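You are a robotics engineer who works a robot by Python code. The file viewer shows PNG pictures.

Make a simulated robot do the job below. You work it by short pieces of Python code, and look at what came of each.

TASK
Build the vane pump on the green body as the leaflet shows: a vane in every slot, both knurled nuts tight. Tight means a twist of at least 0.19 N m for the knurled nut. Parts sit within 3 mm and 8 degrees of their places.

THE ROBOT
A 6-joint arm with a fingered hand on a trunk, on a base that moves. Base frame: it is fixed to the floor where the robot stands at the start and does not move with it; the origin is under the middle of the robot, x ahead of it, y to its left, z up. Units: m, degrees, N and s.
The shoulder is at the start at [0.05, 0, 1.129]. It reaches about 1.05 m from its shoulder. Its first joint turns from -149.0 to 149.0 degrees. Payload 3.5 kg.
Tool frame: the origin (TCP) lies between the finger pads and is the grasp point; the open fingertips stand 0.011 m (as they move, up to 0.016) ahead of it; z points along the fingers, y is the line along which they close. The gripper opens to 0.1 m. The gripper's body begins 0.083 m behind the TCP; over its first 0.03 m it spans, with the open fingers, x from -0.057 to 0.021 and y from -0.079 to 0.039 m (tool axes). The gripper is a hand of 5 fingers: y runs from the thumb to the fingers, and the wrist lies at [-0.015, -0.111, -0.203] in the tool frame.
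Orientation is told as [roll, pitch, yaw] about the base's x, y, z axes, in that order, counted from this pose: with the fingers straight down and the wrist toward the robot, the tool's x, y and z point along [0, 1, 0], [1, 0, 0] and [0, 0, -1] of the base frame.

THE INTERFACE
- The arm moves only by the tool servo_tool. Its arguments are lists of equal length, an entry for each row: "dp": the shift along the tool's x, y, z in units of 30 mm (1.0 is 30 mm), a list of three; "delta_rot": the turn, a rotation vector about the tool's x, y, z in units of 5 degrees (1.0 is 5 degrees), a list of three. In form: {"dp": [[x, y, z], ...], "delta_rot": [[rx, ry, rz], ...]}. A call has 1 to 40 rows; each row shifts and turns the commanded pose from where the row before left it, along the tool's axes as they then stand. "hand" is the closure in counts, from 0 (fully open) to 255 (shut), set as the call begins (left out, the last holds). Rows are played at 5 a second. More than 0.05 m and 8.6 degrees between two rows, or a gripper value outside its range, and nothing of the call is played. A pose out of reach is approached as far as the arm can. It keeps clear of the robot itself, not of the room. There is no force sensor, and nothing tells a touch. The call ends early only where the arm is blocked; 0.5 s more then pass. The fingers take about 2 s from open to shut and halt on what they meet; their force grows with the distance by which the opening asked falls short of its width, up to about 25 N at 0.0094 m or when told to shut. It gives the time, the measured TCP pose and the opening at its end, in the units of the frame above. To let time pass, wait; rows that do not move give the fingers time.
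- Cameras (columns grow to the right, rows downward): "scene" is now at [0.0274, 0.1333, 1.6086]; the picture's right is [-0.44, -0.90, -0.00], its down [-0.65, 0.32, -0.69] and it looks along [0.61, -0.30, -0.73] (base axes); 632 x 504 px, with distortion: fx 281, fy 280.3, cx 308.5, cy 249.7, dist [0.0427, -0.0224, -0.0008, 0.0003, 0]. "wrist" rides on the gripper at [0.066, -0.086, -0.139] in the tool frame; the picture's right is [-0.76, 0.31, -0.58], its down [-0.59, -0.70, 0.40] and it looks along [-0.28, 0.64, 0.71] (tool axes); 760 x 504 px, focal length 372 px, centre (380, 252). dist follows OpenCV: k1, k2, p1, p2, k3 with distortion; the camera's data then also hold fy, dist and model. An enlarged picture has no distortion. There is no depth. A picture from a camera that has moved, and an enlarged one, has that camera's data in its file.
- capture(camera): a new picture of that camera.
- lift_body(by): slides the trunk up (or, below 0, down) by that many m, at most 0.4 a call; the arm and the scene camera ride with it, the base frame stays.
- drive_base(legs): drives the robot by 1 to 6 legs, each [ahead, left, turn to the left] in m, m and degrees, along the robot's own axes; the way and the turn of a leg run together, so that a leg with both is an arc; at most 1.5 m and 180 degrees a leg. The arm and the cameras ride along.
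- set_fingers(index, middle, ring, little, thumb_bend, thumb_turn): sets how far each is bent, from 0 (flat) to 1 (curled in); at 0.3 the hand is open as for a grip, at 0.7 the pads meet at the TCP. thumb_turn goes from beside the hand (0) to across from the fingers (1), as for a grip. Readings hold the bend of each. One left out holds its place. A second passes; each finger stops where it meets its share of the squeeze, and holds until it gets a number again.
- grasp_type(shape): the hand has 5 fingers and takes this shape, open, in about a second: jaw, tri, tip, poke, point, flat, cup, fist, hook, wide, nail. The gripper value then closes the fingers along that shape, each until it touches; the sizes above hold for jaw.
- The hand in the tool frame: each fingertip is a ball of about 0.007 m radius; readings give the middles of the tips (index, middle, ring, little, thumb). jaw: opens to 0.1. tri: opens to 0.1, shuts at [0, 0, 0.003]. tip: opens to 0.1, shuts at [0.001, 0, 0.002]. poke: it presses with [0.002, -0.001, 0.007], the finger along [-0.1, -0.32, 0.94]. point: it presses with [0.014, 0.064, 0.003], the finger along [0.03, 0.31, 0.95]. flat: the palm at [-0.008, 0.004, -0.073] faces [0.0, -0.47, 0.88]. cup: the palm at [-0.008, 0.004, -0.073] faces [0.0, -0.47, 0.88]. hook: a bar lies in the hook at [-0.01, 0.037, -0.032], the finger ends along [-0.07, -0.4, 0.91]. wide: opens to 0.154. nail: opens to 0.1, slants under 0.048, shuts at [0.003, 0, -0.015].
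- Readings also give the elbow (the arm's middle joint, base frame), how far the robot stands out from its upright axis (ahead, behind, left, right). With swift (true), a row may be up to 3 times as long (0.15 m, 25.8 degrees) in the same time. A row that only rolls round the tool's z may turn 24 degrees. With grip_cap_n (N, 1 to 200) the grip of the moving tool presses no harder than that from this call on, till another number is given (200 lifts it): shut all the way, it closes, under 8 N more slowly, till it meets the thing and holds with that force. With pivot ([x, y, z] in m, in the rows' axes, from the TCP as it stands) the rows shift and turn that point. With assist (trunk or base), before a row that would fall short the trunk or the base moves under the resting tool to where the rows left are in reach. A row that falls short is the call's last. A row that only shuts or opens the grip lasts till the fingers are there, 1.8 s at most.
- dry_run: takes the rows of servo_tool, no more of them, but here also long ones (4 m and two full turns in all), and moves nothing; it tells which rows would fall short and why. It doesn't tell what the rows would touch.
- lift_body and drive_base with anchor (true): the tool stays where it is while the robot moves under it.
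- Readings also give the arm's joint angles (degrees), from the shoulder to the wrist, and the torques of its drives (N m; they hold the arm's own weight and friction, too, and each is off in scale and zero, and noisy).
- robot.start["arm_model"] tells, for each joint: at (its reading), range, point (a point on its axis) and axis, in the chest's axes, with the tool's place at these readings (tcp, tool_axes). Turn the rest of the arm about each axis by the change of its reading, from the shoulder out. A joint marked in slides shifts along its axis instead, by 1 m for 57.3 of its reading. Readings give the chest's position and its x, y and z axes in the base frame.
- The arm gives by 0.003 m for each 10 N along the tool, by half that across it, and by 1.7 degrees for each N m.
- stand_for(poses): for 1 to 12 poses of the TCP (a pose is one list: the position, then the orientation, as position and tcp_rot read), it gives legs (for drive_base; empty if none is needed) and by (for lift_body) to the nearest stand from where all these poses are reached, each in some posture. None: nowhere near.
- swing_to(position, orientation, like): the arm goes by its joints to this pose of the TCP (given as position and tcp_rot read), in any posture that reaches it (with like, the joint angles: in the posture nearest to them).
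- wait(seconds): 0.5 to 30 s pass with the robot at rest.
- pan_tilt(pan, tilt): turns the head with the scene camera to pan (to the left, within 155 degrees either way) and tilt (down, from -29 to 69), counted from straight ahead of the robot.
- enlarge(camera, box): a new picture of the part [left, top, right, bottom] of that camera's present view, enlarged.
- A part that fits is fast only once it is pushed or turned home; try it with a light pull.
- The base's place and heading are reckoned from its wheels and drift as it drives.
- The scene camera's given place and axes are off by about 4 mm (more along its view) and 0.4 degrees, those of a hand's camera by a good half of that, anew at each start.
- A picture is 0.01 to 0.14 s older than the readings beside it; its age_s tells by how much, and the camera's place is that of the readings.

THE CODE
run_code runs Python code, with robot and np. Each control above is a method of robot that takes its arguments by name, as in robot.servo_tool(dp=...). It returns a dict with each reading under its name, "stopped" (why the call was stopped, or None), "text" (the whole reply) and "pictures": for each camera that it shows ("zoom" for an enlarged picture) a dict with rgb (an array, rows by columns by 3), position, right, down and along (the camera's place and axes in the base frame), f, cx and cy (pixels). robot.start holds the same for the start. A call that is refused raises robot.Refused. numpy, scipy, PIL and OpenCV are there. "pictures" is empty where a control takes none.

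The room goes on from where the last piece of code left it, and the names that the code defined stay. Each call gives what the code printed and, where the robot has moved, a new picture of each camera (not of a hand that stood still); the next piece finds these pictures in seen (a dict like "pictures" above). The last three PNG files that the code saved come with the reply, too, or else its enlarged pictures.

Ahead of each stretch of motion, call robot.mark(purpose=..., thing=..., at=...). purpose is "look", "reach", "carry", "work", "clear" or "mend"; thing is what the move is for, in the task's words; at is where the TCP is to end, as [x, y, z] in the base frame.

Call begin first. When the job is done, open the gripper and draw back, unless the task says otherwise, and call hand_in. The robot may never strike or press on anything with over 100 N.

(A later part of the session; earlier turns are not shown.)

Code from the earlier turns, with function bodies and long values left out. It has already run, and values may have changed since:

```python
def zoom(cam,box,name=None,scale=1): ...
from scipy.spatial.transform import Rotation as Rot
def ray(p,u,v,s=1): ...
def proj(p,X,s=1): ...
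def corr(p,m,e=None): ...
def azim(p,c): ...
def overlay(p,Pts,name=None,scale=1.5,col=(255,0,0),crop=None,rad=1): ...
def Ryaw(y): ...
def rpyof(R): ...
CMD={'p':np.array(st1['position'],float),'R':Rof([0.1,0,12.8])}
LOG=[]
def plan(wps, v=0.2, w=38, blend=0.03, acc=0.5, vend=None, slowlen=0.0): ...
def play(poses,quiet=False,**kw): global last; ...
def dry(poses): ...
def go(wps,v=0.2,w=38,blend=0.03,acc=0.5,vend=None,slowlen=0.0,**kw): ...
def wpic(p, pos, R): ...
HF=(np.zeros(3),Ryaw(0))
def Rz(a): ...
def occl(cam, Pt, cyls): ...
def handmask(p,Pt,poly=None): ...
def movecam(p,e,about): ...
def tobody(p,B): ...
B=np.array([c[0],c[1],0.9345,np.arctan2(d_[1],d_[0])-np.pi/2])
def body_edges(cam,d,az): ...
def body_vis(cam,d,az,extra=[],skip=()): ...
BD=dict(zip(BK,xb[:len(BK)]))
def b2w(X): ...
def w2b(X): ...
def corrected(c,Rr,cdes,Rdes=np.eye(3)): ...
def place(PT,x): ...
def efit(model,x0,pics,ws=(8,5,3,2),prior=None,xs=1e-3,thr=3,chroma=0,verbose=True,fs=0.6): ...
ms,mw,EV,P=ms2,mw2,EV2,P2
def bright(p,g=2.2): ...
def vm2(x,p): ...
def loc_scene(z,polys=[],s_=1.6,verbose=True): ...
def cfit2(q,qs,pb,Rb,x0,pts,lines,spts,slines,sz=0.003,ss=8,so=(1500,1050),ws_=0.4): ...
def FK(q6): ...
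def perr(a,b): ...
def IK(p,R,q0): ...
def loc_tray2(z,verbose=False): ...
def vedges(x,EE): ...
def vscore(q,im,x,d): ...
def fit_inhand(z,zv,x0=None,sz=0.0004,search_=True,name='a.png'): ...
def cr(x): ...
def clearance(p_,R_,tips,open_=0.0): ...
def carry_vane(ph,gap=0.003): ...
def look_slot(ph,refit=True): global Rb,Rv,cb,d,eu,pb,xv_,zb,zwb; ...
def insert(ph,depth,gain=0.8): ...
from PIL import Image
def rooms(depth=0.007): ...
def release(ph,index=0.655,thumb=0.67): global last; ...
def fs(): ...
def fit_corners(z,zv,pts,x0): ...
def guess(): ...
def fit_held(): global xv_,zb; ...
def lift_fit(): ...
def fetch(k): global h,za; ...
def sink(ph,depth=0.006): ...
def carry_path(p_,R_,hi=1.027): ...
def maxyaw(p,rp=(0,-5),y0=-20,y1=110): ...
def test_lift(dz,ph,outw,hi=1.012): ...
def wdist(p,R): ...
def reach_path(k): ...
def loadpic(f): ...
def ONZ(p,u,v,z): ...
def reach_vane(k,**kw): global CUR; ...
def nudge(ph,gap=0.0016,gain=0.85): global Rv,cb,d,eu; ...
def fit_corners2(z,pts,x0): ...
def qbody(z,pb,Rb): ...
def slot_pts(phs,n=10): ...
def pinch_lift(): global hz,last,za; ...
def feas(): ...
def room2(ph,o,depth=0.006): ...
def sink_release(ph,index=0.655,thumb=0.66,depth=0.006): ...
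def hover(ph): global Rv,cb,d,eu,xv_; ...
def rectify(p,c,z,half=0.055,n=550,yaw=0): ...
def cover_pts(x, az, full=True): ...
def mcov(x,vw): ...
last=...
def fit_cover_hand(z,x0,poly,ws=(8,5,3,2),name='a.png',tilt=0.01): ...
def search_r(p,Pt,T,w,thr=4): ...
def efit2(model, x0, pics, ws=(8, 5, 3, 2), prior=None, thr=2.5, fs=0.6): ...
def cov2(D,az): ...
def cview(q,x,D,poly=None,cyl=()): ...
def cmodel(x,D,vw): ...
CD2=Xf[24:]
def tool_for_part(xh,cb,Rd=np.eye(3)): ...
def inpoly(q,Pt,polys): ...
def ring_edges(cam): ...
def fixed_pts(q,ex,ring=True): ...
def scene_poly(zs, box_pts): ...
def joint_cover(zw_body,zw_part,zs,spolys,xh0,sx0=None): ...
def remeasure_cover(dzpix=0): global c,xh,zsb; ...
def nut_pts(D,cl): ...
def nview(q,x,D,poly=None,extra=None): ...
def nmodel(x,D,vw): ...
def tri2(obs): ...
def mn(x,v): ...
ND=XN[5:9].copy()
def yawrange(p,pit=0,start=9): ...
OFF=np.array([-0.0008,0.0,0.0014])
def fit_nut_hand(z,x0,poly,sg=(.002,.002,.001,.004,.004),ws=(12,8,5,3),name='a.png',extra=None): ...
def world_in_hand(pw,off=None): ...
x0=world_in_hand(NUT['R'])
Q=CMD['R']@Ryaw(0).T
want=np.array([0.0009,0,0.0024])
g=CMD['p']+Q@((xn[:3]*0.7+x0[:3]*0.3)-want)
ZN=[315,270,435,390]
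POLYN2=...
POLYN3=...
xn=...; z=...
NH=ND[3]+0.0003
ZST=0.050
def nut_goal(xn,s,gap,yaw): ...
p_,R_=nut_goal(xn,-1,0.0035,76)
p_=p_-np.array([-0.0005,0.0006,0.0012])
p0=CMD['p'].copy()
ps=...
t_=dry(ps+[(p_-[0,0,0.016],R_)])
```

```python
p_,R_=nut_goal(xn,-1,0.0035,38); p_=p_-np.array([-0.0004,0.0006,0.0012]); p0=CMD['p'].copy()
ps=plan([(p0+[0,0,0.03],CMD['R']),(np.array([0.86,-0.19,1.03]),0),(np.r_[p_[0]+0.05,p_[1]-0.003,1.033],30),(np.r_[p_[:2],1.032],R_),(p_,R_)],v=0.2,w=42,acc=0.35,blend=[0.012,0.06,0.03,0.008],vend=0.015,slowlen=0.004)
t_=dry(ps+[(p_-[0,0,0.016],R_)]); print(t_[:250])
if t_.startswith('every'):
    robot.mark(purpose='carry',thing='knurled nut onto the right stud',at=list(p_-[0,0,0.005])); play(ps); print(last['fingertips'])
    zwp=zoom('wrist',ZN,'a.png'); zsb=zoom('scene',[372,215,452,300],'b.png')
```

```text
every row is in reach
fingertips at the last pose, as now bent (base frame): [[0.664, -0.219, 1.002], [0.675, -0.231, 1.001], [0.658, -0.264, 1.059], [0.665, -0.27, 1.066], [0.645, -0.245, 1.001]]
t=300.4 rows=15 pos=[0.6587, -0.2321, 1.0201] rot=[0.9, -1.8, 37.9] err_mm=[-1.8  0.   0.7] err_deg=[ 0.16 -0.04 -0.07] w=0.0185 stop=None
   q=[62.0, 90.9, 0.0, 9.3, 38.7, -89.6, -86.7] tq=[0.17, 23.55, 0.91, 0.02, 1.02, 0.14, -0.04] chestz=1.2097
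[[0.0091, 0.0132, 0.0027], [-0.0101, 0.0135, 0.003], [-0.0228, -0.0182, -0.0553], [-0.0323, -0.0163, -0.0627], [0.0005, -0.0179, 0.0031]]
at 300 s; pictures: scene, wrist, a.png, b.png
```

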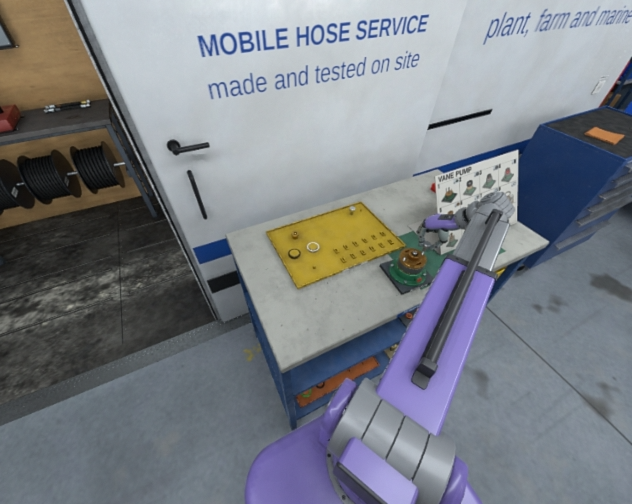

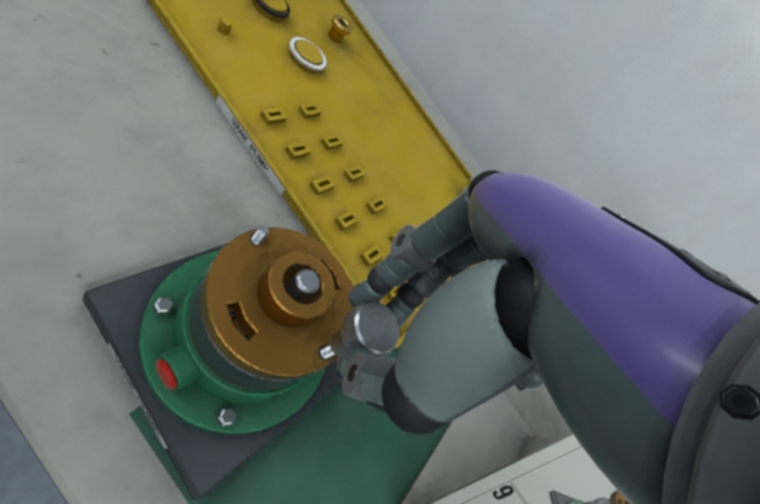

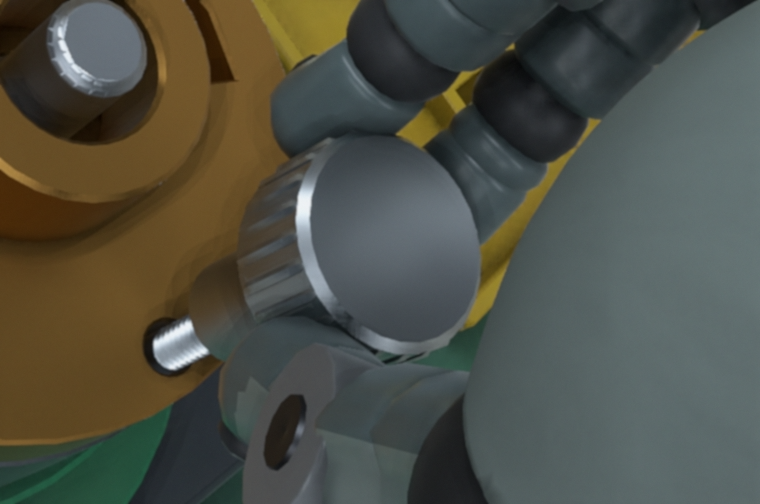

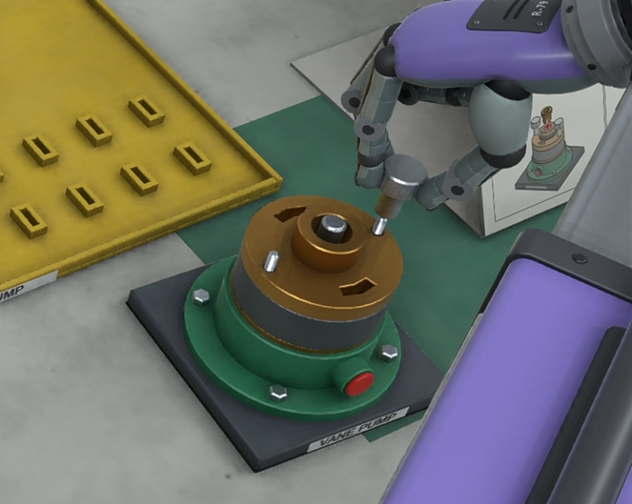

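```python
XCOV=np.array([-0.0003,0.0004,0.0379,0,0,0]); EXTRA=[]
def fixed2(q,ex):
    cam=np.array(q['position']); az=azim(q,np.zeros(3)); ex=list(ex)+EXTRA
    Pb,Tb=body_edges(cam,BD,az); vb=body_vis(cam,BD,az,[(0,0,.0455,0,.0388),(0,0,.0195,0.038,.0565)]+ex,skip=('plate','stL','stR','sh'))
    Pc,Tc,rg=cov2(CD2,az); keep=np.ones(len(Pc),bool); keep[-30:]=False; keep&=Pc[:,2]>-0.005
    Pc,Tc=place((Pc,Tc),XCOV); keep&=~occl(cam,Pc+[0,0,1e-4],[(0,0,CD2[2]-0.0015,.0379,.0555),(0,0,.0075,.04,.061),(0,.0375,.004,.038,.051),(0,-.0375,.004,.038,.051)]+ex)
    return np.r_[Pb[vb],Pc[keep]],np.r_[Tb[vb],Tc[keep]],np.r_[np.zeros(vb.sum(),bool),rg[keep]]
SX=joint_cover.x[12:].copy()
def joint(view,model,occ,xh0,zw_body,zw_part,zs,spolys,poly,sg=(.001,.001,.001,.03,.03,1e-4),ws1=(9,6,4),show=True,spart=None):
    # view(q,x,poly,extra)->vw ; model(x,vw)->q,Pt,T,rg ; occ(c)-> occluding cylinders
    p0=w2b(CMD['p']+OFF); Rb0=Rz(-B[3])@CMD['R']@Ryaw(0).T
    def hand(x): return p0+x[:3],Rot.from_rotvec(x[3:6]).as_matrix()@Rb0
    def part(x):
        pb,Rb=hand(x); return np.r_[pb+Rb@x[6:9],Rot.from_matrix(Rb@Rot.from_euler('xyz',x[9:12]).as_matrix()).as_euler('xyz')]
    qs0=tobody(corr(zs,ms),B) if zs is not None else None
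    X0=np.r_[np.zeros(6),xh0,SX]; x=X0.copy()
    for it,ws in enumerate((ws1,(3,2))):
        c=part(x); ex=occ(c)
        qb=qbody(zw_body,*hand(x)); Pw,Tw,rw=fixed2(qb,ex); mk=handmask(qb,Pw,poly); Pw,Tw,rw=Pw[mk],Tw[mk],rw[mk]
        vp=view(wpic(zw_part,*HF),x[6:12],poly,None); ks=[0,1]
        if zs is not None:
            qs=movecam(qs0,x[12:],np.zeros(3)); Ps,Ts,rs=fixed2(qs,ex); mk=~inpoly(qs,Ps,spolys); Ps,Ts,rs=Ps[mk],Ts[mk],rs[mk]
            vs=view(qs,c,None,lambda Pt:~inpoly(qs,Pt,spolys if spart is None else spart)); ks+=[2,3]
        def mdl(x,k):
            if k==0: return qbody(zw_body,*hand(x)),Pw,Tw,rw
            if k==1: return model(x[6:12],vp)
            q=movecam(qs0,x[12:],np.zeros(3))
            if k==2: return q,Ps,Ts,rs
            return model(part(x),(q,)+tuple(vs[1:]))
        x=efit2(mdl,x,ks,ws=ws,prior=lambda x:(x-X0)/np.r_[[.0012]*3,[.004]*3,sg,[.001]*3,[.002]*3],thr=1.5)
    c=part(x); joint.x=x; joint.hand=hand(x); joint.off=b2w(hand(x)[0])-CMD['p']
    print('n',efit.n,'med %.2f'%efit.med,'hand off',(joint.off*1e3).round(2),'in hand',(x[6:9]*1e3).round(2),np.degrees(x[9:12]).round(2))
    if show:
        q,Pt,_,_=mdl(x,1); overlay(bright(q),Pt,'a.png',scale=1.5)
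        if zs is not None: overlay(bright(mdl(x,2)[0]),[Ps,mdl(x,3)[1]],'b.png',scale=1.8)
        else: overlay(bright(mdl(x,0)[0]),Pw,'b.png',scale=1.5)
    return c,x[6:12].copy()
nV=lambda q,x,poly,extra: nview(q,x,ND,poly,extra); nM=lambda x,vw: nmodel(x,ND,vw)
nO=lambda c:[(c[0],c[1],.0135,c[2]-.014,c[2]+.001),(c[0],c[1],.0075,c[2]-.036,c[2])]
def nut_report(c,s):
    Rn=Rot.from_euler('xyz',c[3:]).as_matrix(); f=c[:3]+Rn@[0,0,-NH]-[0,s*.0375,0]; ax=Rn[:,2]
    print('nut top',((c[:3]-[0,s*.0375,0])*1e3).round(2),'foot',(f*1e3).round(2),'axis lean deg',np.degrees(ax[:2]).round(2)); return f,ax
zwb=zoom('wrist',[75,220,385,504]); zsb=zoom('scene',[384,228,444,290])
Image.fromarray(zsb['rgb']).save('c.png')
def sp_(pl): return [proj(zsb,np.add(*ray(zs_old,u,v))) for u,v in pl]
zs_old=zoom('scene',[372,215,452,300])
sp=[sp_([[520,225],[470,330],[395,504],[632,504],[632,0],[520,0]]),sp_([[350,90],[352,190],[380,192],[386,165],[395,150],[400,90]]),sp_([[417,185],[420,214],[445,212],[520,150],[500,130],[440,165]])]
c,xn=joint(nV,nM,nO,xn,zwb,zwp,zsb,sp,POLYN3); f,ax=nut_report(c,-1)
```

```text
n [233, 35, 258, 54] med 0.23 hand off [-0.7   0.79  0.92] in hand [-1.64 -0.62  3.12] [ 0.84  1.58 -0.  ]
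nut top [-0.4  -0.24 89.61] foot [-0.72  0.7  54.5 ] axis lean deg [ 0.52 -1.54]
at 300 s; pictures: c.png, a.png, b.png
```

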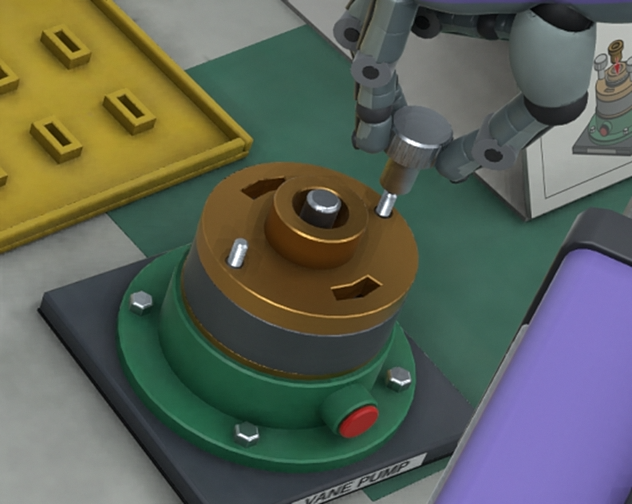

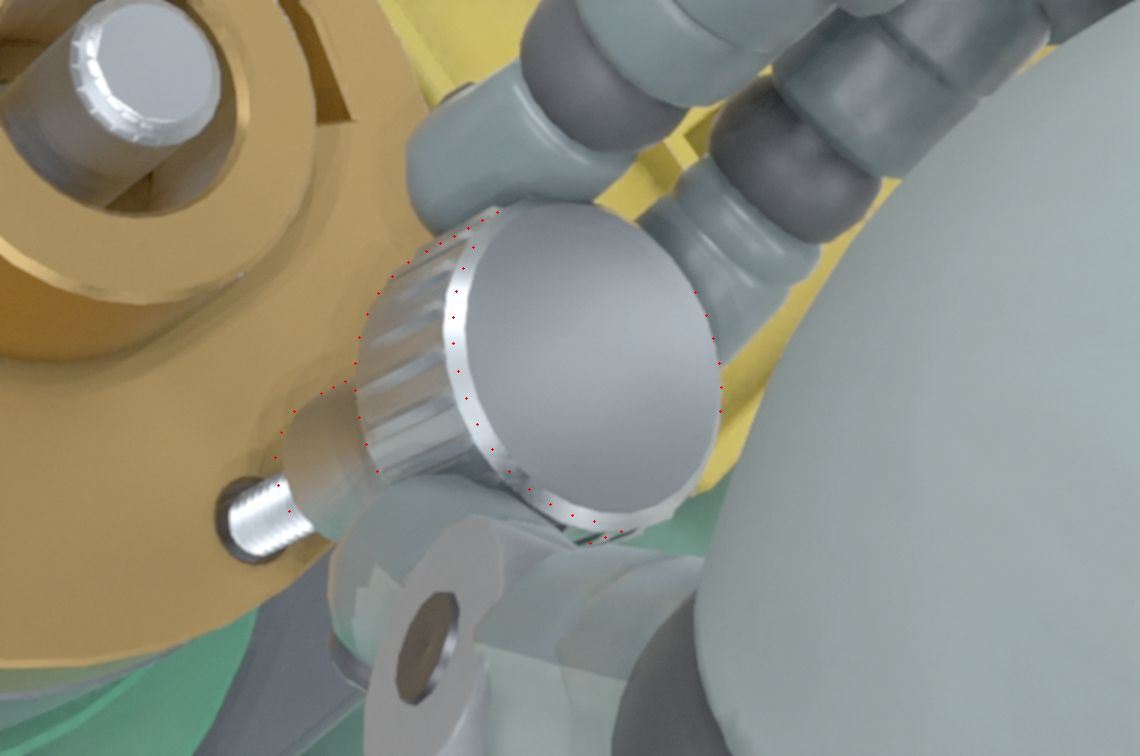

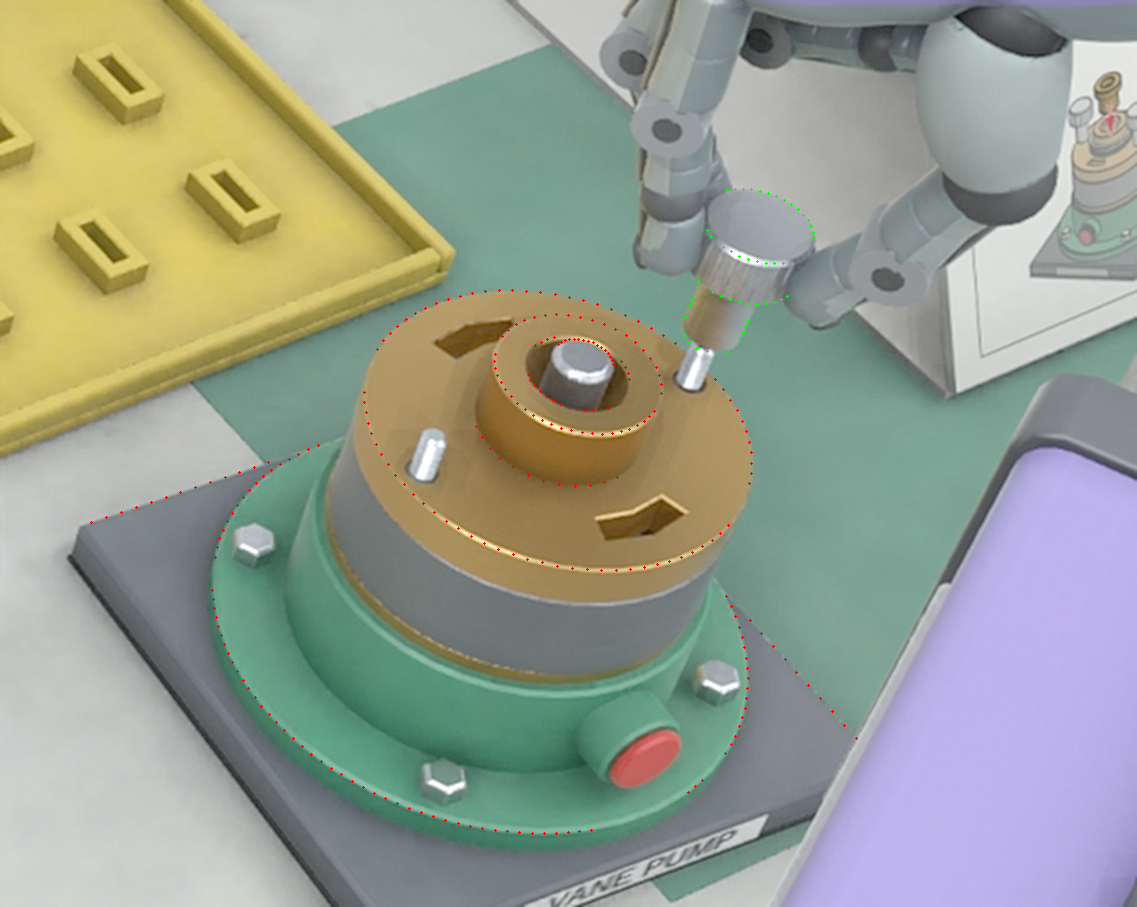

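```python
Rn=Rot.from_euler('xyz',c[3:]).as_matrix(); Rdes=Rz(c[5])
p1,R1=corrected(c[:3],Rn,np.array([0,-0.0375,0.052+NH]),Rdes); print((p1-CMD['p'])*1e3,rpyof(R1))
play([(p1+[0,0,0.001],R1),(p1,R1)]+[(p1-[0,0,dz],R1) for dz in (0.0011,0.0022,0.0033,0.0045)]); print(last['fingertips'])
def nut_measure(s,scene=True,show=True,dz=0):
    global c,xn,f,ax,zsb,zwp,zwb
    zwp=zoom('wrist',ZN); zwb=zoom('wrist',WB); zsb=zoom('scene',[384,228,444,290]) if scene else None
    c,xn=joint(nV,nM,nO,xn,zwb,zwp,zsb,[np.array(s_)+[0,dz] for s_ in sp],POLYN3,sg=(.001,.001,.002,.03,.03,1e-4),show=show); f,ax=nut_report(c,s)
WB=[75,220,385,504]
nut_measure(-1,dz=10)
```

```text
[ 0.4125  0.2024 -2.4857] [-0.7956 -1.3839 38.0152]
t=302.0 rows=6 pos=[0.6596, -0.2321, 1.0136] rot=[-0.8, -1.2, 37.9] err_mm=[-1.3 -0.2  1.2] err_deg=[-0.12  0.14 -0.12] w=0.0183 stop=None
   q=[61.8, 90.4, 0.0, 9.0, 38.1, -87.8, -87.9] tq=[0.07, 24.39, 0.39, -0.41, 0.92, -0.01, 0.05] chestz=1.2097
[[0.0091, 0.0132, 0.0027], [-0.0101, 0.0135, 0.003], [-0.0228, -0.0182, -0.0553], [-0.0323, -0.0163, -0.0627], [0.0005, -0.0179, 0.0031]]
n [231, 34, 260, 56] med 0.23 hand off [-0.81  0.85  1.16] in hand [-1.64 -0.68  3.07] [ 1.05  1.64 -0.  ]
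nut top [-0.05  0.01 82.84] foot [-0.26 -0.01 47.73] axis lean deg [0.34 0.03]
at 302 s; pictures: scene, wrist, a.png, b.png
```

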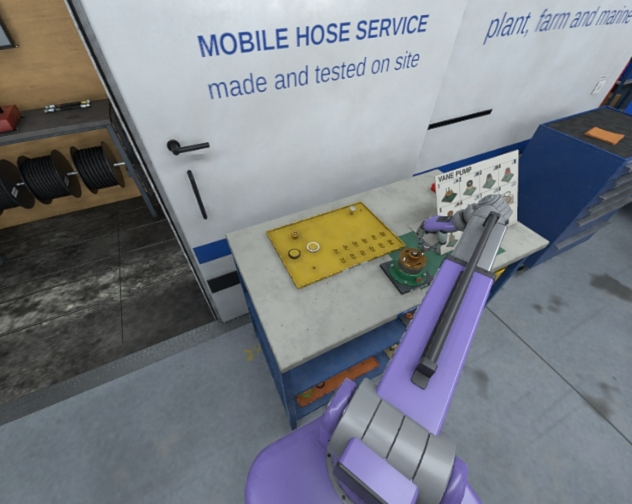

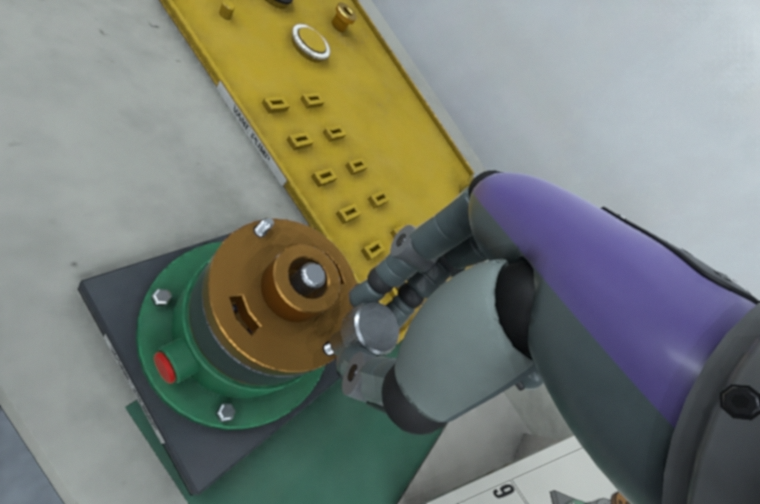

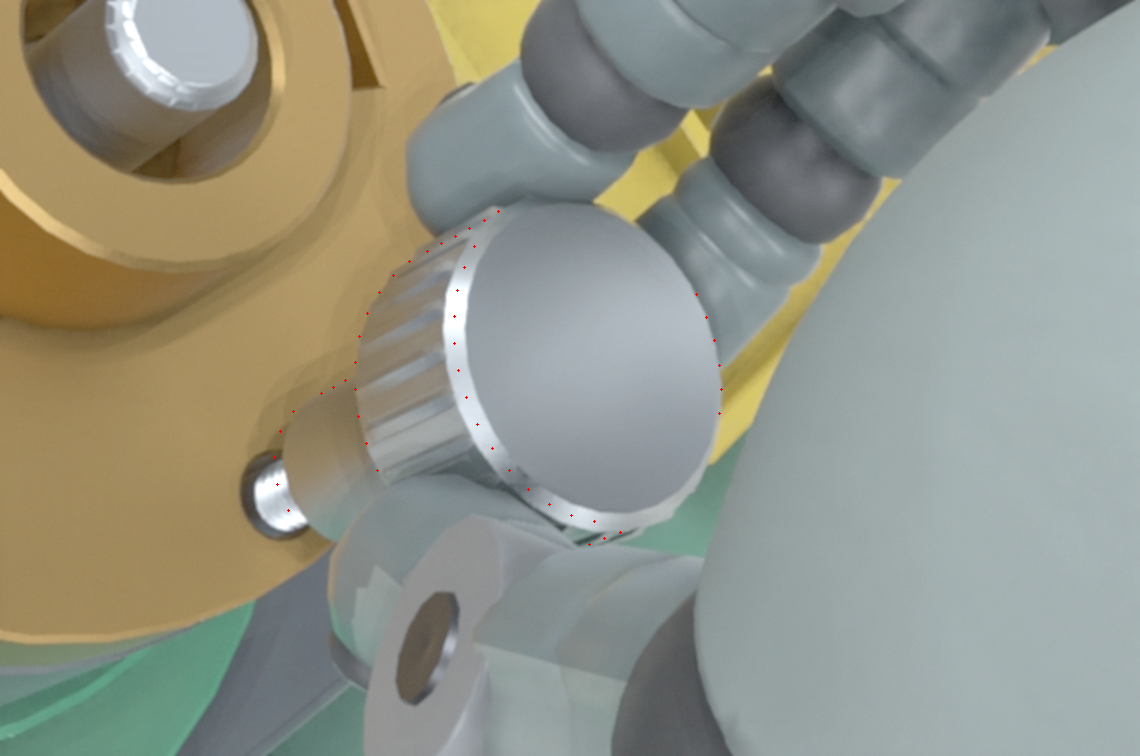

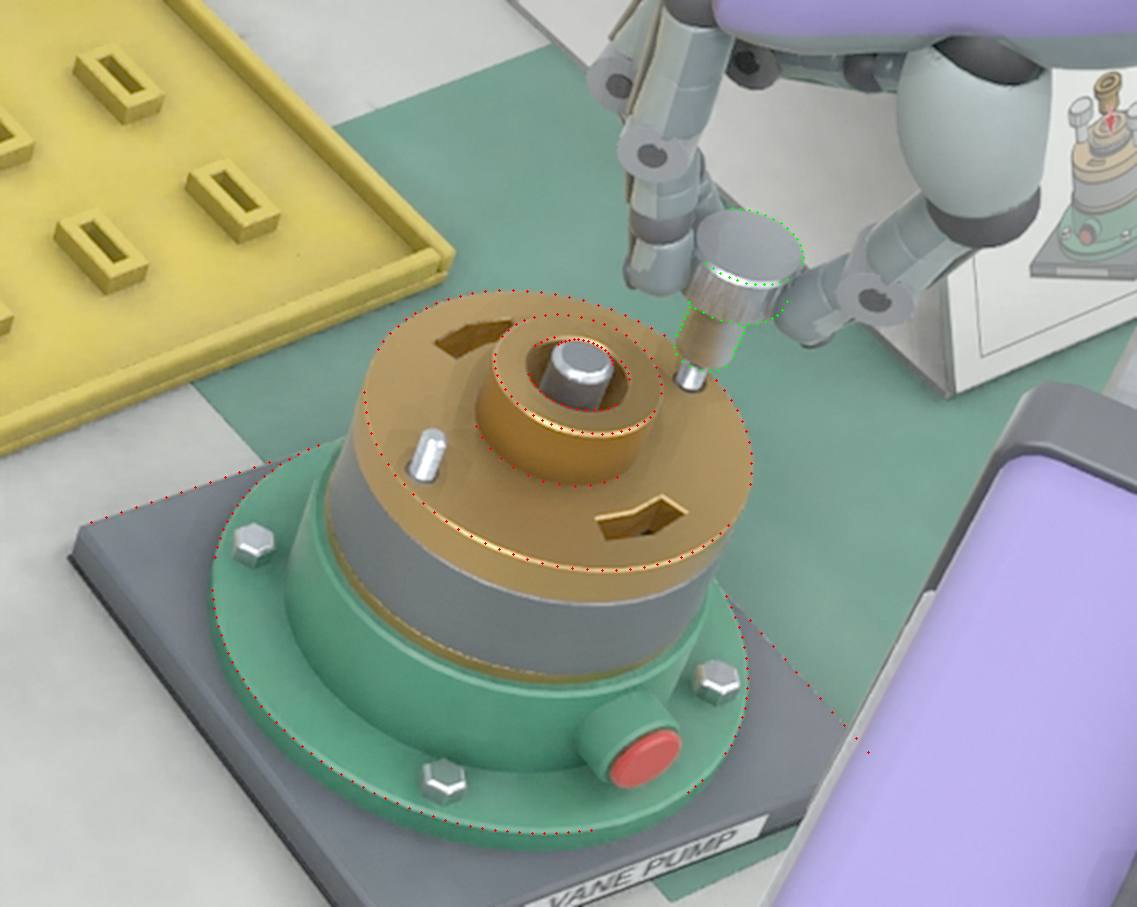

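```python
import inspect
print(ND,NH,ZST,OFF,xn,EXTRA)
zw=zoom('wrist',[200,180,560,504],'a.png')
zs_=zoom('scene',[364,208,464,300],'b.png')
```

```text
[0.0124 0.0127 0.0064 0.0348] 0.03511637604609854 0.05 [-0.0008  0.      0.0014] [-0.0016 -0.0007  0.0031  0.0183  0.0285 -0.    ] []
at 302 s; pictures: a.png, b.png
```

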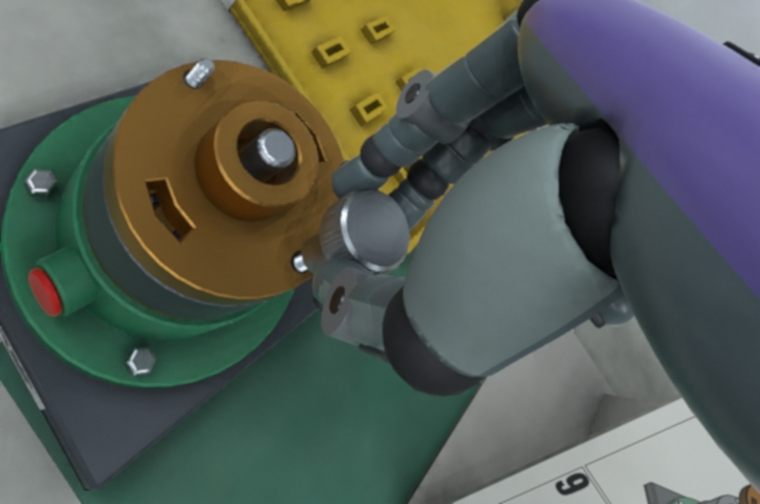

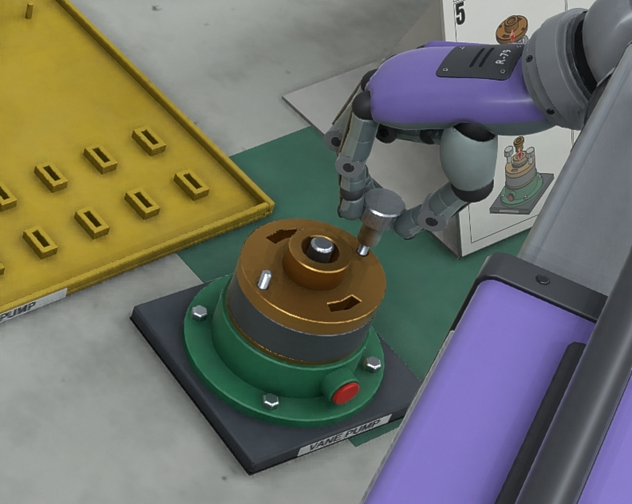

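```python
robot.mark(purpose='carry',thing='knurled nut',at=(CMD['p']-[0,0,0.002]).tolist())
p0=CMD['p'].copy()
play([(p0-[0,0,0.001],CMD['R']),(p0-[0,0,0.002],CMD['R'])])
nut_measure(-1); fs()
```

```text
t=302.8 rows=2 pos=[0.6602, -0.2333, 1.0115] rot=[-0.8, -1.2, 37.9] err_mm=[-0.7 -1.4  1.1] err_deg=[-0.12  0.14 -0.12] w=0.0183 stop=None
   q=[61.8, 90.2, 0.0, 9.0, 38.2, -87.7, -88.0] tq=[0.46, 24.01, 0.94, -0.15, 0.91, 0.31, -0.03] chestz=1.2097
n [227, 33, 260, 60] med 0.24 hand off [-0.44  0.16  1.21] in hand [-1.94 -0.91  3.08] [ 1.47  0.96 -0.  ]
nut top [ 0.06 -1.08 80.9 ] foot [ 0.1  -0.66 45.78] axis lean deg [-0.06 -0.68]
302.8 w 0.0183 [0.67, 0.66, 1.0, 1.0, 0.61, 1.0] [0.0091, 0.0132, 0.0027] [0.0005, -0.0191, 0.0032]
at 303 s; pictures: scene, wrist, a.png, b.png
```

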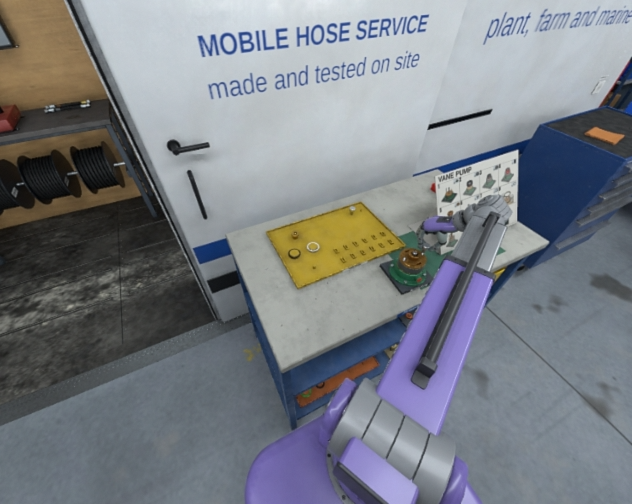

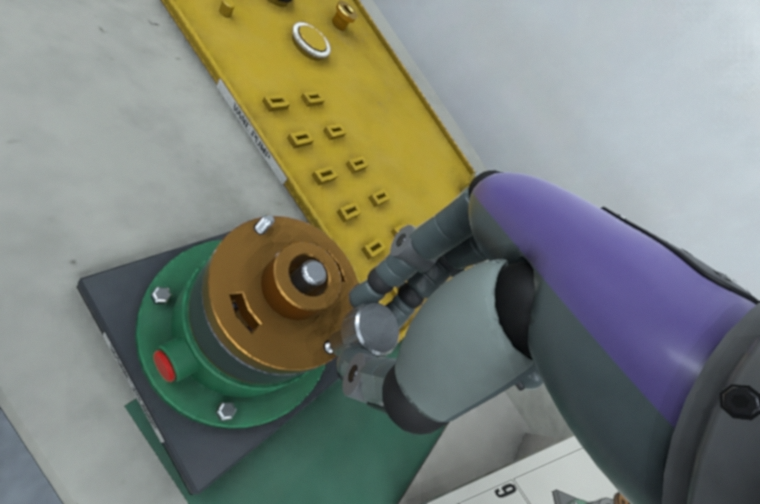

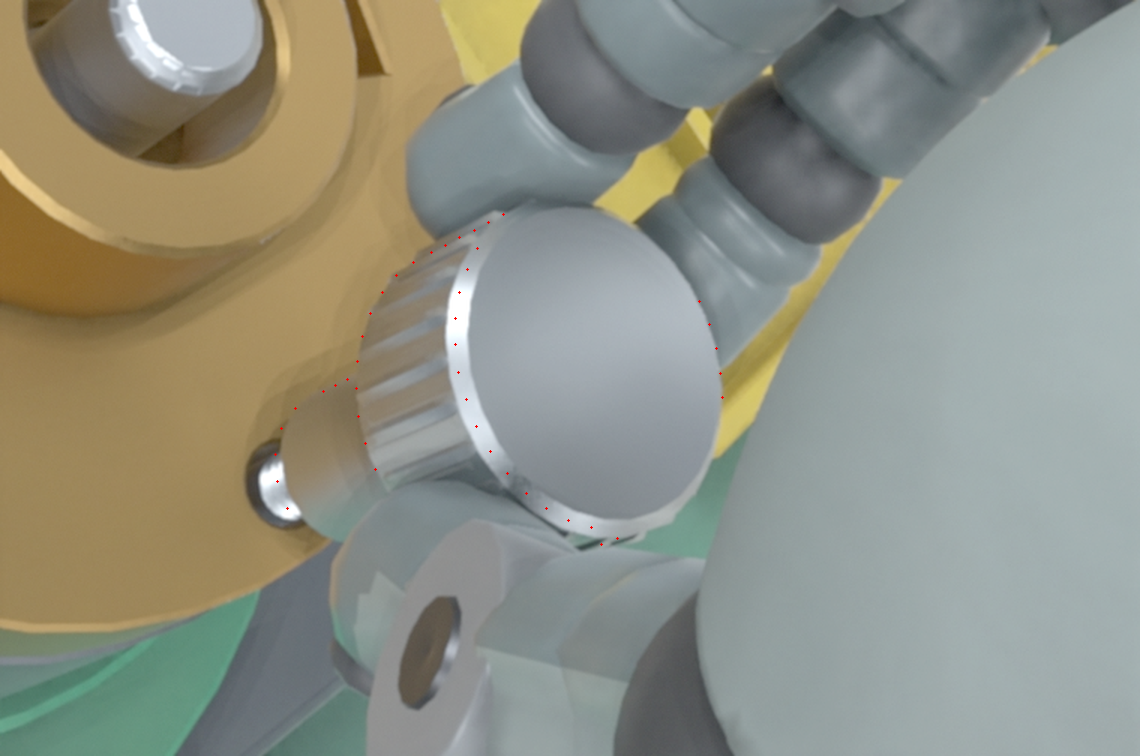

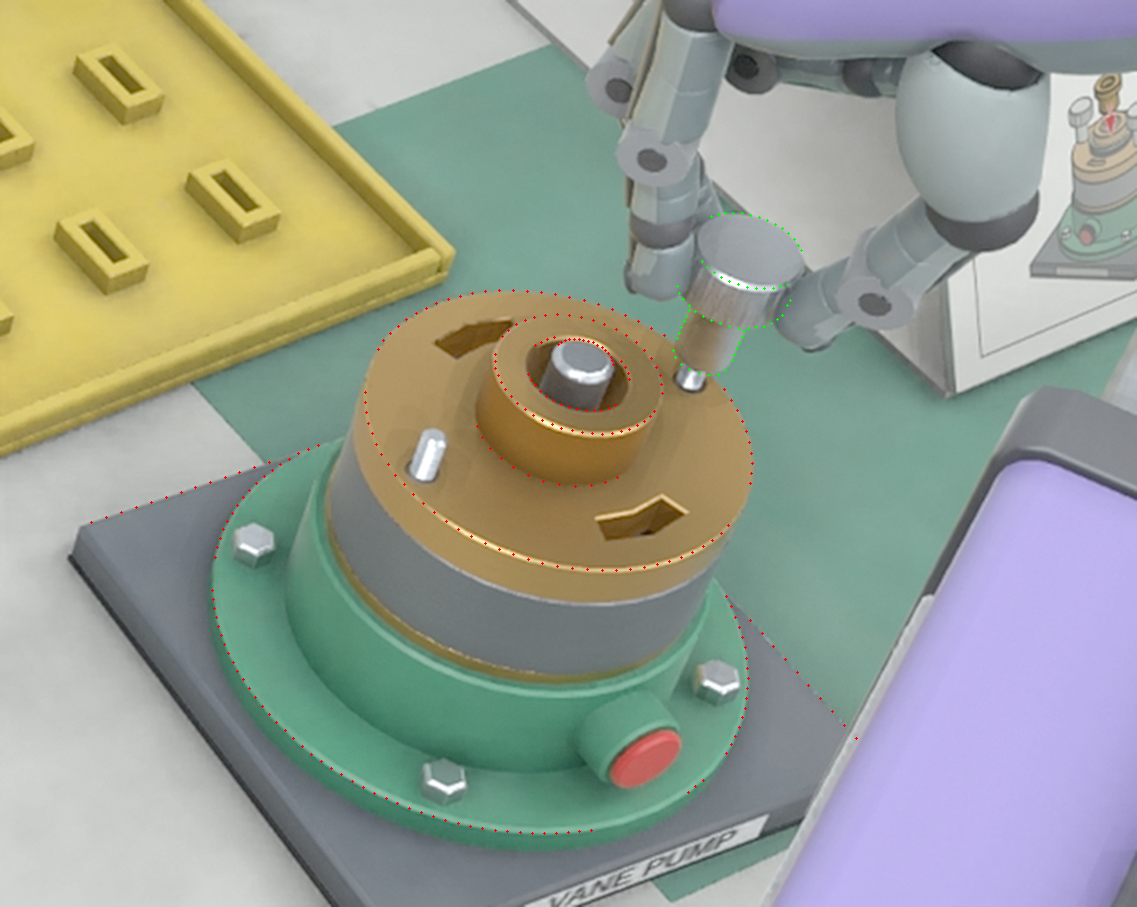

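```python
robot.mark(purpose='carry',thing='knurled nut',at=(CMD['p']-[0,0,0.0015]).tolist())
p0=CMD['p'].copy(); d=Rz(B[3])@np.array([0,0.0004,0])
play([(p0+d/2-[0,0,0.00075],CMD['R']),(p0+d-[0,0,0.0015],CMD['R'])])
nut_measure(-1,show=False); fs()
```

```text
t=303.4 rows=2 pos=[0.661, -0.2323, 1.0098] rot=[-0.8, -1.2, 37.9] err_mm=[ 0.2 -0.8  0.9] err_deg=[-0.12  0.14 -0.12] w=0.0183 stop=None
   q=[61.8, 90.2, 0.0, 9.0, 38.1, -87.6, -88.0] tq=[-0.36, 23.98, 0.37, 0.13, 0.84, 0.31, -0.05] chestz=1.2097
n [231, 34, 261, 58] med 0.25 hand off [-0.08 -0.09  2.08] in hand [-1.81 -1.1   2.88] [ 2.37  1.4  -0.  ]
nut top [ 0.57 -1.09 80.08] foot [ 0.1  -0.31 44.98] axis lean deg [ 0.78 -1.28]
303.4 w 0.0183 [0.67, 0.66, 1.0, 1.0, 0.61, 1.0] [0.0091, 0.0132, 0.0027] [-0.0016, -0.0195, 0.003]
at 303 s; pictures: scene, wrist, 719_zoom.png, 720_zoom.png, 721_zoom.png
```

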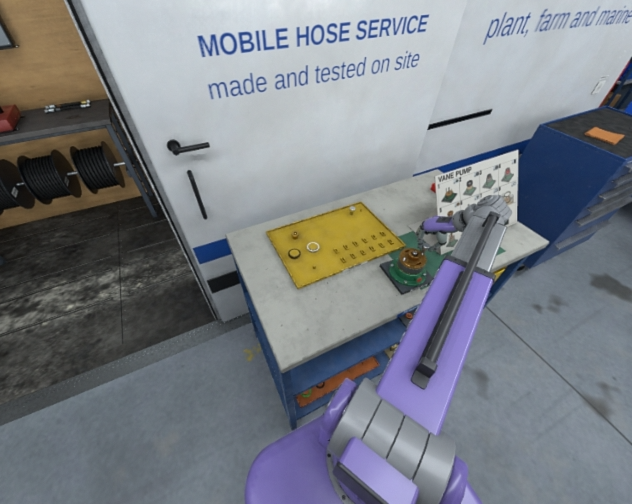

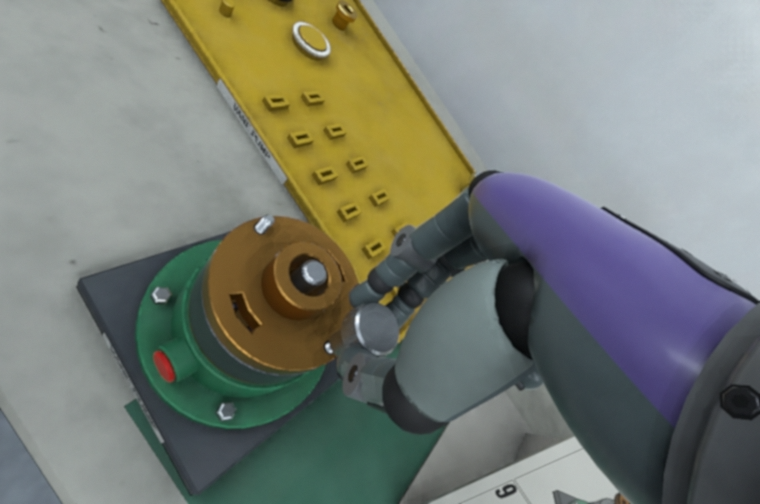

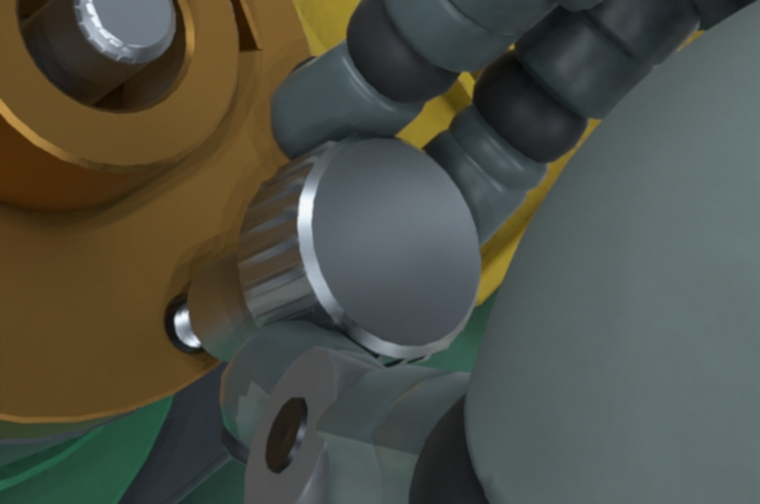

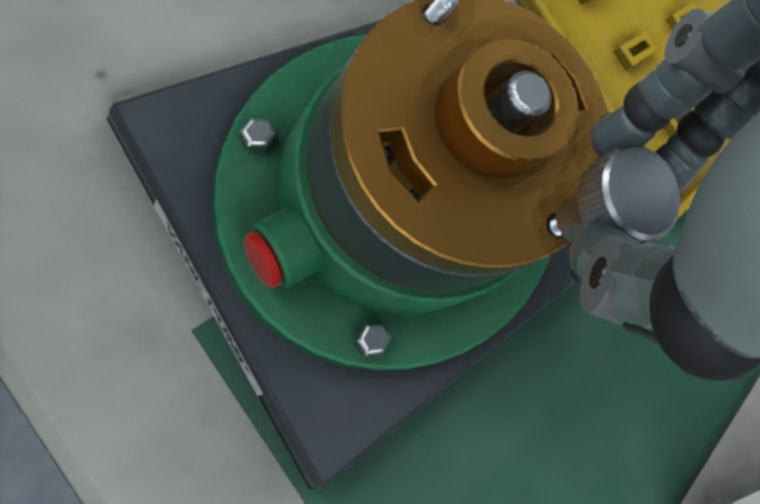

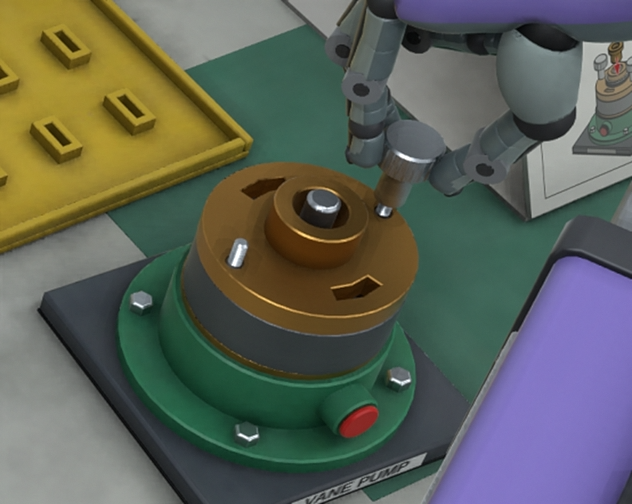

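```python
XN=np.array([-0.0018,-0.0009,0.003,np.radians(1.3),np.radians(1.4),0])
def stroke_poses(y1,dz,step=8.4,axis=None,ramp=True):
    # turn commanded pose about the vertical through axis (commanded frame)
    y0=CMD['yaw']; n=int(np.ceil(abs(y1-y0)/step))+(2 if ramp else 0)
    wts=np.ones(n)
    if ramp: wts[[0,-1]]=0.3; wts[[1,-2]]=0.7
    s=np.cumsum(wts)/wts.sum(); out=[]
    for k in s:
        Q=Rz(np.radians((y1-y0)*k)); p=axis+Q@(CMD['p']-axis); p[2]=CMD['p'][2]+dz*k
        out.append((p,Q@CMD['R']))
    return out
Qh=CMD['R']@Ryaw(0).T
AX=CMD['p']+Qh@XN[:3]; print(AX, b2w(np.array([0,-.0375,.08])), (b2w(np.array([0,-.0375,.08]))-AX)*1e3)
ps=stroke_poses(-160,-0.0015,axis=AX); print(len(ps),dry(ps))
# offsets logged by yaw
for p,R,pos,rot,q,tq in LOG[-60:]:
    print(np.round(rot[2]),p.round(3),((np.array(pos)-p)*1e3).round(1),end=' | ')
```

```text
[ 0.6599 -0.2333  1.0119] [ 0.6592 -0.2326  1.0138] [-0.7021  0.7353  1.8891]
26 every row is in reach
fingertips at the last pose, as now bent (base frame): [[0.648, -0.249, 1.005], [0.642, -0.231, 1.005], [0.669, -0.208, 1.063], [0.664, -0.2, 1.071], [0.675, -0.228, 1.005]]
-109.0 [ 0.664 -0.206  0.982] [-1.   0.2  0.8] | -109.0 [ 0.665 -0.207  0.972] [-0.9  1.2 -0.2] | -77.0 [ 0.769 -0.036  0.907] [-0.4 -1.1 -0.8] | -77.0 [ 0.769 -0.036  0.937] [ 0.1 -0.4 -1.1] | -25.0 [ 0.639 -0.22   0.984] [-0.5 -0.2 -0.5] | -25.0 [ 0.64  -0.22   0.976] [-0.8 -0.5 -0.2] | -77.0 [0.759 0.007 0.907] [-0.1  1.4 -2.1] | -77.0 [0.759 0.007 0.937] [-0.2 -0.9  0.1] | 69.0 [ 0.642 -0.185  0.986] [ 0.1 -0.7 -0.9] | 69.0 [ 0.642 -0.185  0.974] [-0.8 -1.6 -0.4] | -77.0 [ 0.858 -0.197  0.907] [-0.1 -1.2  0.3] | -77.0 [ 0.858 -0.197  0.937] [-0.6 -0.5  1.3] | -82.0 [ 0.623 -0.196  0.985] [-0.9 -1.8  1.9] | -82.0 [ 0.623 -0.195  0.982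] [-1.1 -1.7  0.6] | -82.0 [ 0.624 -0.195  0.975] [-0.7 -1.6  2.3] | -81.0 [ 0.623 -0.195  0.978] [-1.5 -0.   1.3] | -81.0 [ 0.624 -0.196  0.976] [-2.1 -1.9  1.9] | -81.0 [ 0.624 -0.196  0.973] [-0.1 -0.4  1.5] | -81.0 [ 0.624 -0.196  0.97 ] [-1.6 -1.   0.1] | -77.0 [ 0.849 -0.153  0.905] [0.1 0.9 2.3] | -77.0 [ 0.849 -0.153  0.903] [-0.7 -1.8  2.4] | -77.0 [ 0.849 -0.153  0.933] [ 1.6 -0.2  0. ] | -145.0 [ 0.659 -0.209  0.983] [-0.7 -1.4 -0.1] | -145.0 [ 0.659 -0.209  0.973] [-0.1 -1.6  1.2] | -77.0 [ 0.839 -0.11   0.904] [1.6 0.8 0.8] | -77.0 [ 0.839 -0.11   0.934] [-0.9  1.1  1.8] | -57.0 [ 0.631 -0.211  0.982] [-1.1 -0.3  1.9] | -57.0 [ 0.632 -0.211  0.979] [-2.5  0.1  0.2] | -57.0 [ 0.632 -0.211  0.973] [-1.6  0.2  0.8] | -77.0 [ 0.829 -0.067  0.905] [ 0.6 -0.3 -0.6] | -77.0 [ 0.829 -0.067  0.935] [-1.4  1.1  1.2] | 35.0 [ 0.652 -0.18   0.981] [-1.3  0.1  1.6] | 35.0 [ 0.651 -0.181  0.981] [ 0.3 -0.2  0.4] | 35.0 [ 0.651 -0.181  0.973] [-0.4 -0.9  1.5] | -77.0 [ 0.819 -0.024  0.905] [0.2 0.2 1.1] | -77.0 [ 0.819 -0.024  0.935] [-1.   0.8  0.6] | 7.0 [ 0.657 -0.223  0.982] [-0.7 -0.7  0.9] | 7.0 [ 0.657 -0.222  0.974] [-0.4  0.3  3. ] | -77.0 [0.809 0.019 0.905] [-0.4  0.3  1.6] | -77.0 [0.809 0.019 0.935] [ 0.5 -0.2  0.4] | 6.0 [ 0.658 -0.182  0.983] [-1.4 -1.6  0. ] | 6.0 [ 0.658 -0.182  0.974] [0.8 0.3 2.2] | 14.0 [ 0.923 -0.084  0.943] [1.  0.1 1.3] | 14.0 [ 0.92  -0.085  0.908] [-0.6  0.4  2.4] | 14.0 [ 0.922 -0.085  0.907] [-1.2 -0.8  2.8] | 14.0 [ 0.922 -0.085  0.937] [-1.  -1.4  2.9] | 8.0 [ 0.653 -0.196  1.026] [-1.5 -1.7  0.9] | 8.0 [ 0.654 -0.195  1.013] [-1.1 -0.6  0.3] | 8.0 [ 0.654 -0.196  1.004] [-2.  -1.7  0.1] | 8.0 [ 0.654 -0.196  0.986] [-0.5 -0.7  1.5] | 8.0 [ 0.654 -0.196  0.985] [-0.5 -0.8  2.6] | 8.0 [ 0.654 -0.196  0.985] [-1.8 -0.6  1.2] | -20.0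 [ 1.029 -0.159  0.937] [-1.1 -0.1  1.6] | -20.0 [ 1.028 -0.159  0.915] [-0.6 -0.   1.5] | -20.0 [ 1.028 -0.159  0.914] [-0.1 -1.   1.6] | -20.0 [ 1.025 -0.158  0.934] [-0.8  0.5  1.1] | 38.0 [ 0.66  -0.232  1.019] [-1.8  0.   0.7] | 38.0 [ 0.661 -0.232  1.012] [-1.3 -0.2  1.2] | 38.0 [ 0.661 -0.232  1.01 ] [-0.7 -1.4  1.1] | 38.0 [ 0.661 -0.232  1.009] [ 0.2 -0.8  0.9] |
at 303 s; pictures: scene, wrist
```

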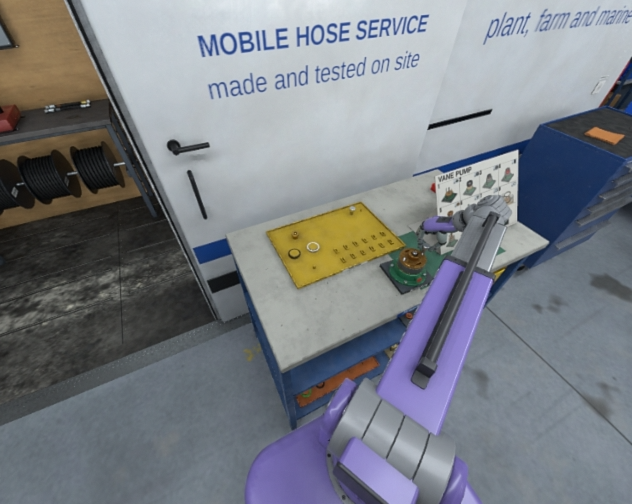

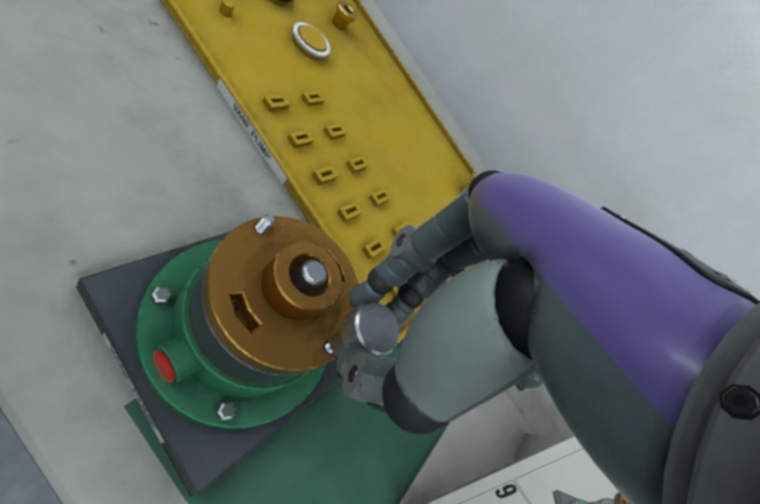

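```python
AXC={-1:np.array([0.6599,-0.2326,0.])}
ps=stroke_poses(-160,-0.0014,axis=AX)
sh=np.r_[AXC[-1][:2]-AX[:2],0]
ps=[(p+sh*min(1,(i+1)/5),R) for i,(p,R) in enumerate(ps)]
robot.mark(purpose='work',thing='knurled nut',at=ps[-1][0].tolist())
play(ps); fs()
zw=zoom('wrist',ZN,'a.png'); zs_=zoom('scene',[384,228,444,290],'b.png')
```

```text
t=309.0 rows=26 pos=[0.6585, -0.2347, 1.008] rot=[-0.4, -1.5, -159.8] err_mm=[ 0.1 -0.7  0.5] err_deg=[-0.41 -0.03  0.21] w=0.0139 stop=None
   q=[42.9, 89.9, 0.0, 12.4, -31.3, -113.6, 123.0] tq=[1.45, 27.92, 0.44, -2.68, -1.24, -1.23, 0.03] chestz=1.2098
309.0 w 0.0139 [0.66, 0.66, 1.0, 1.0, 0.61, 1.0] [0.0096, 0.0124, 0.0034] [-0.0001, -0.0189, 0.0031]
at 309 s; pictures: scene, wrist, a.png, b.png
```

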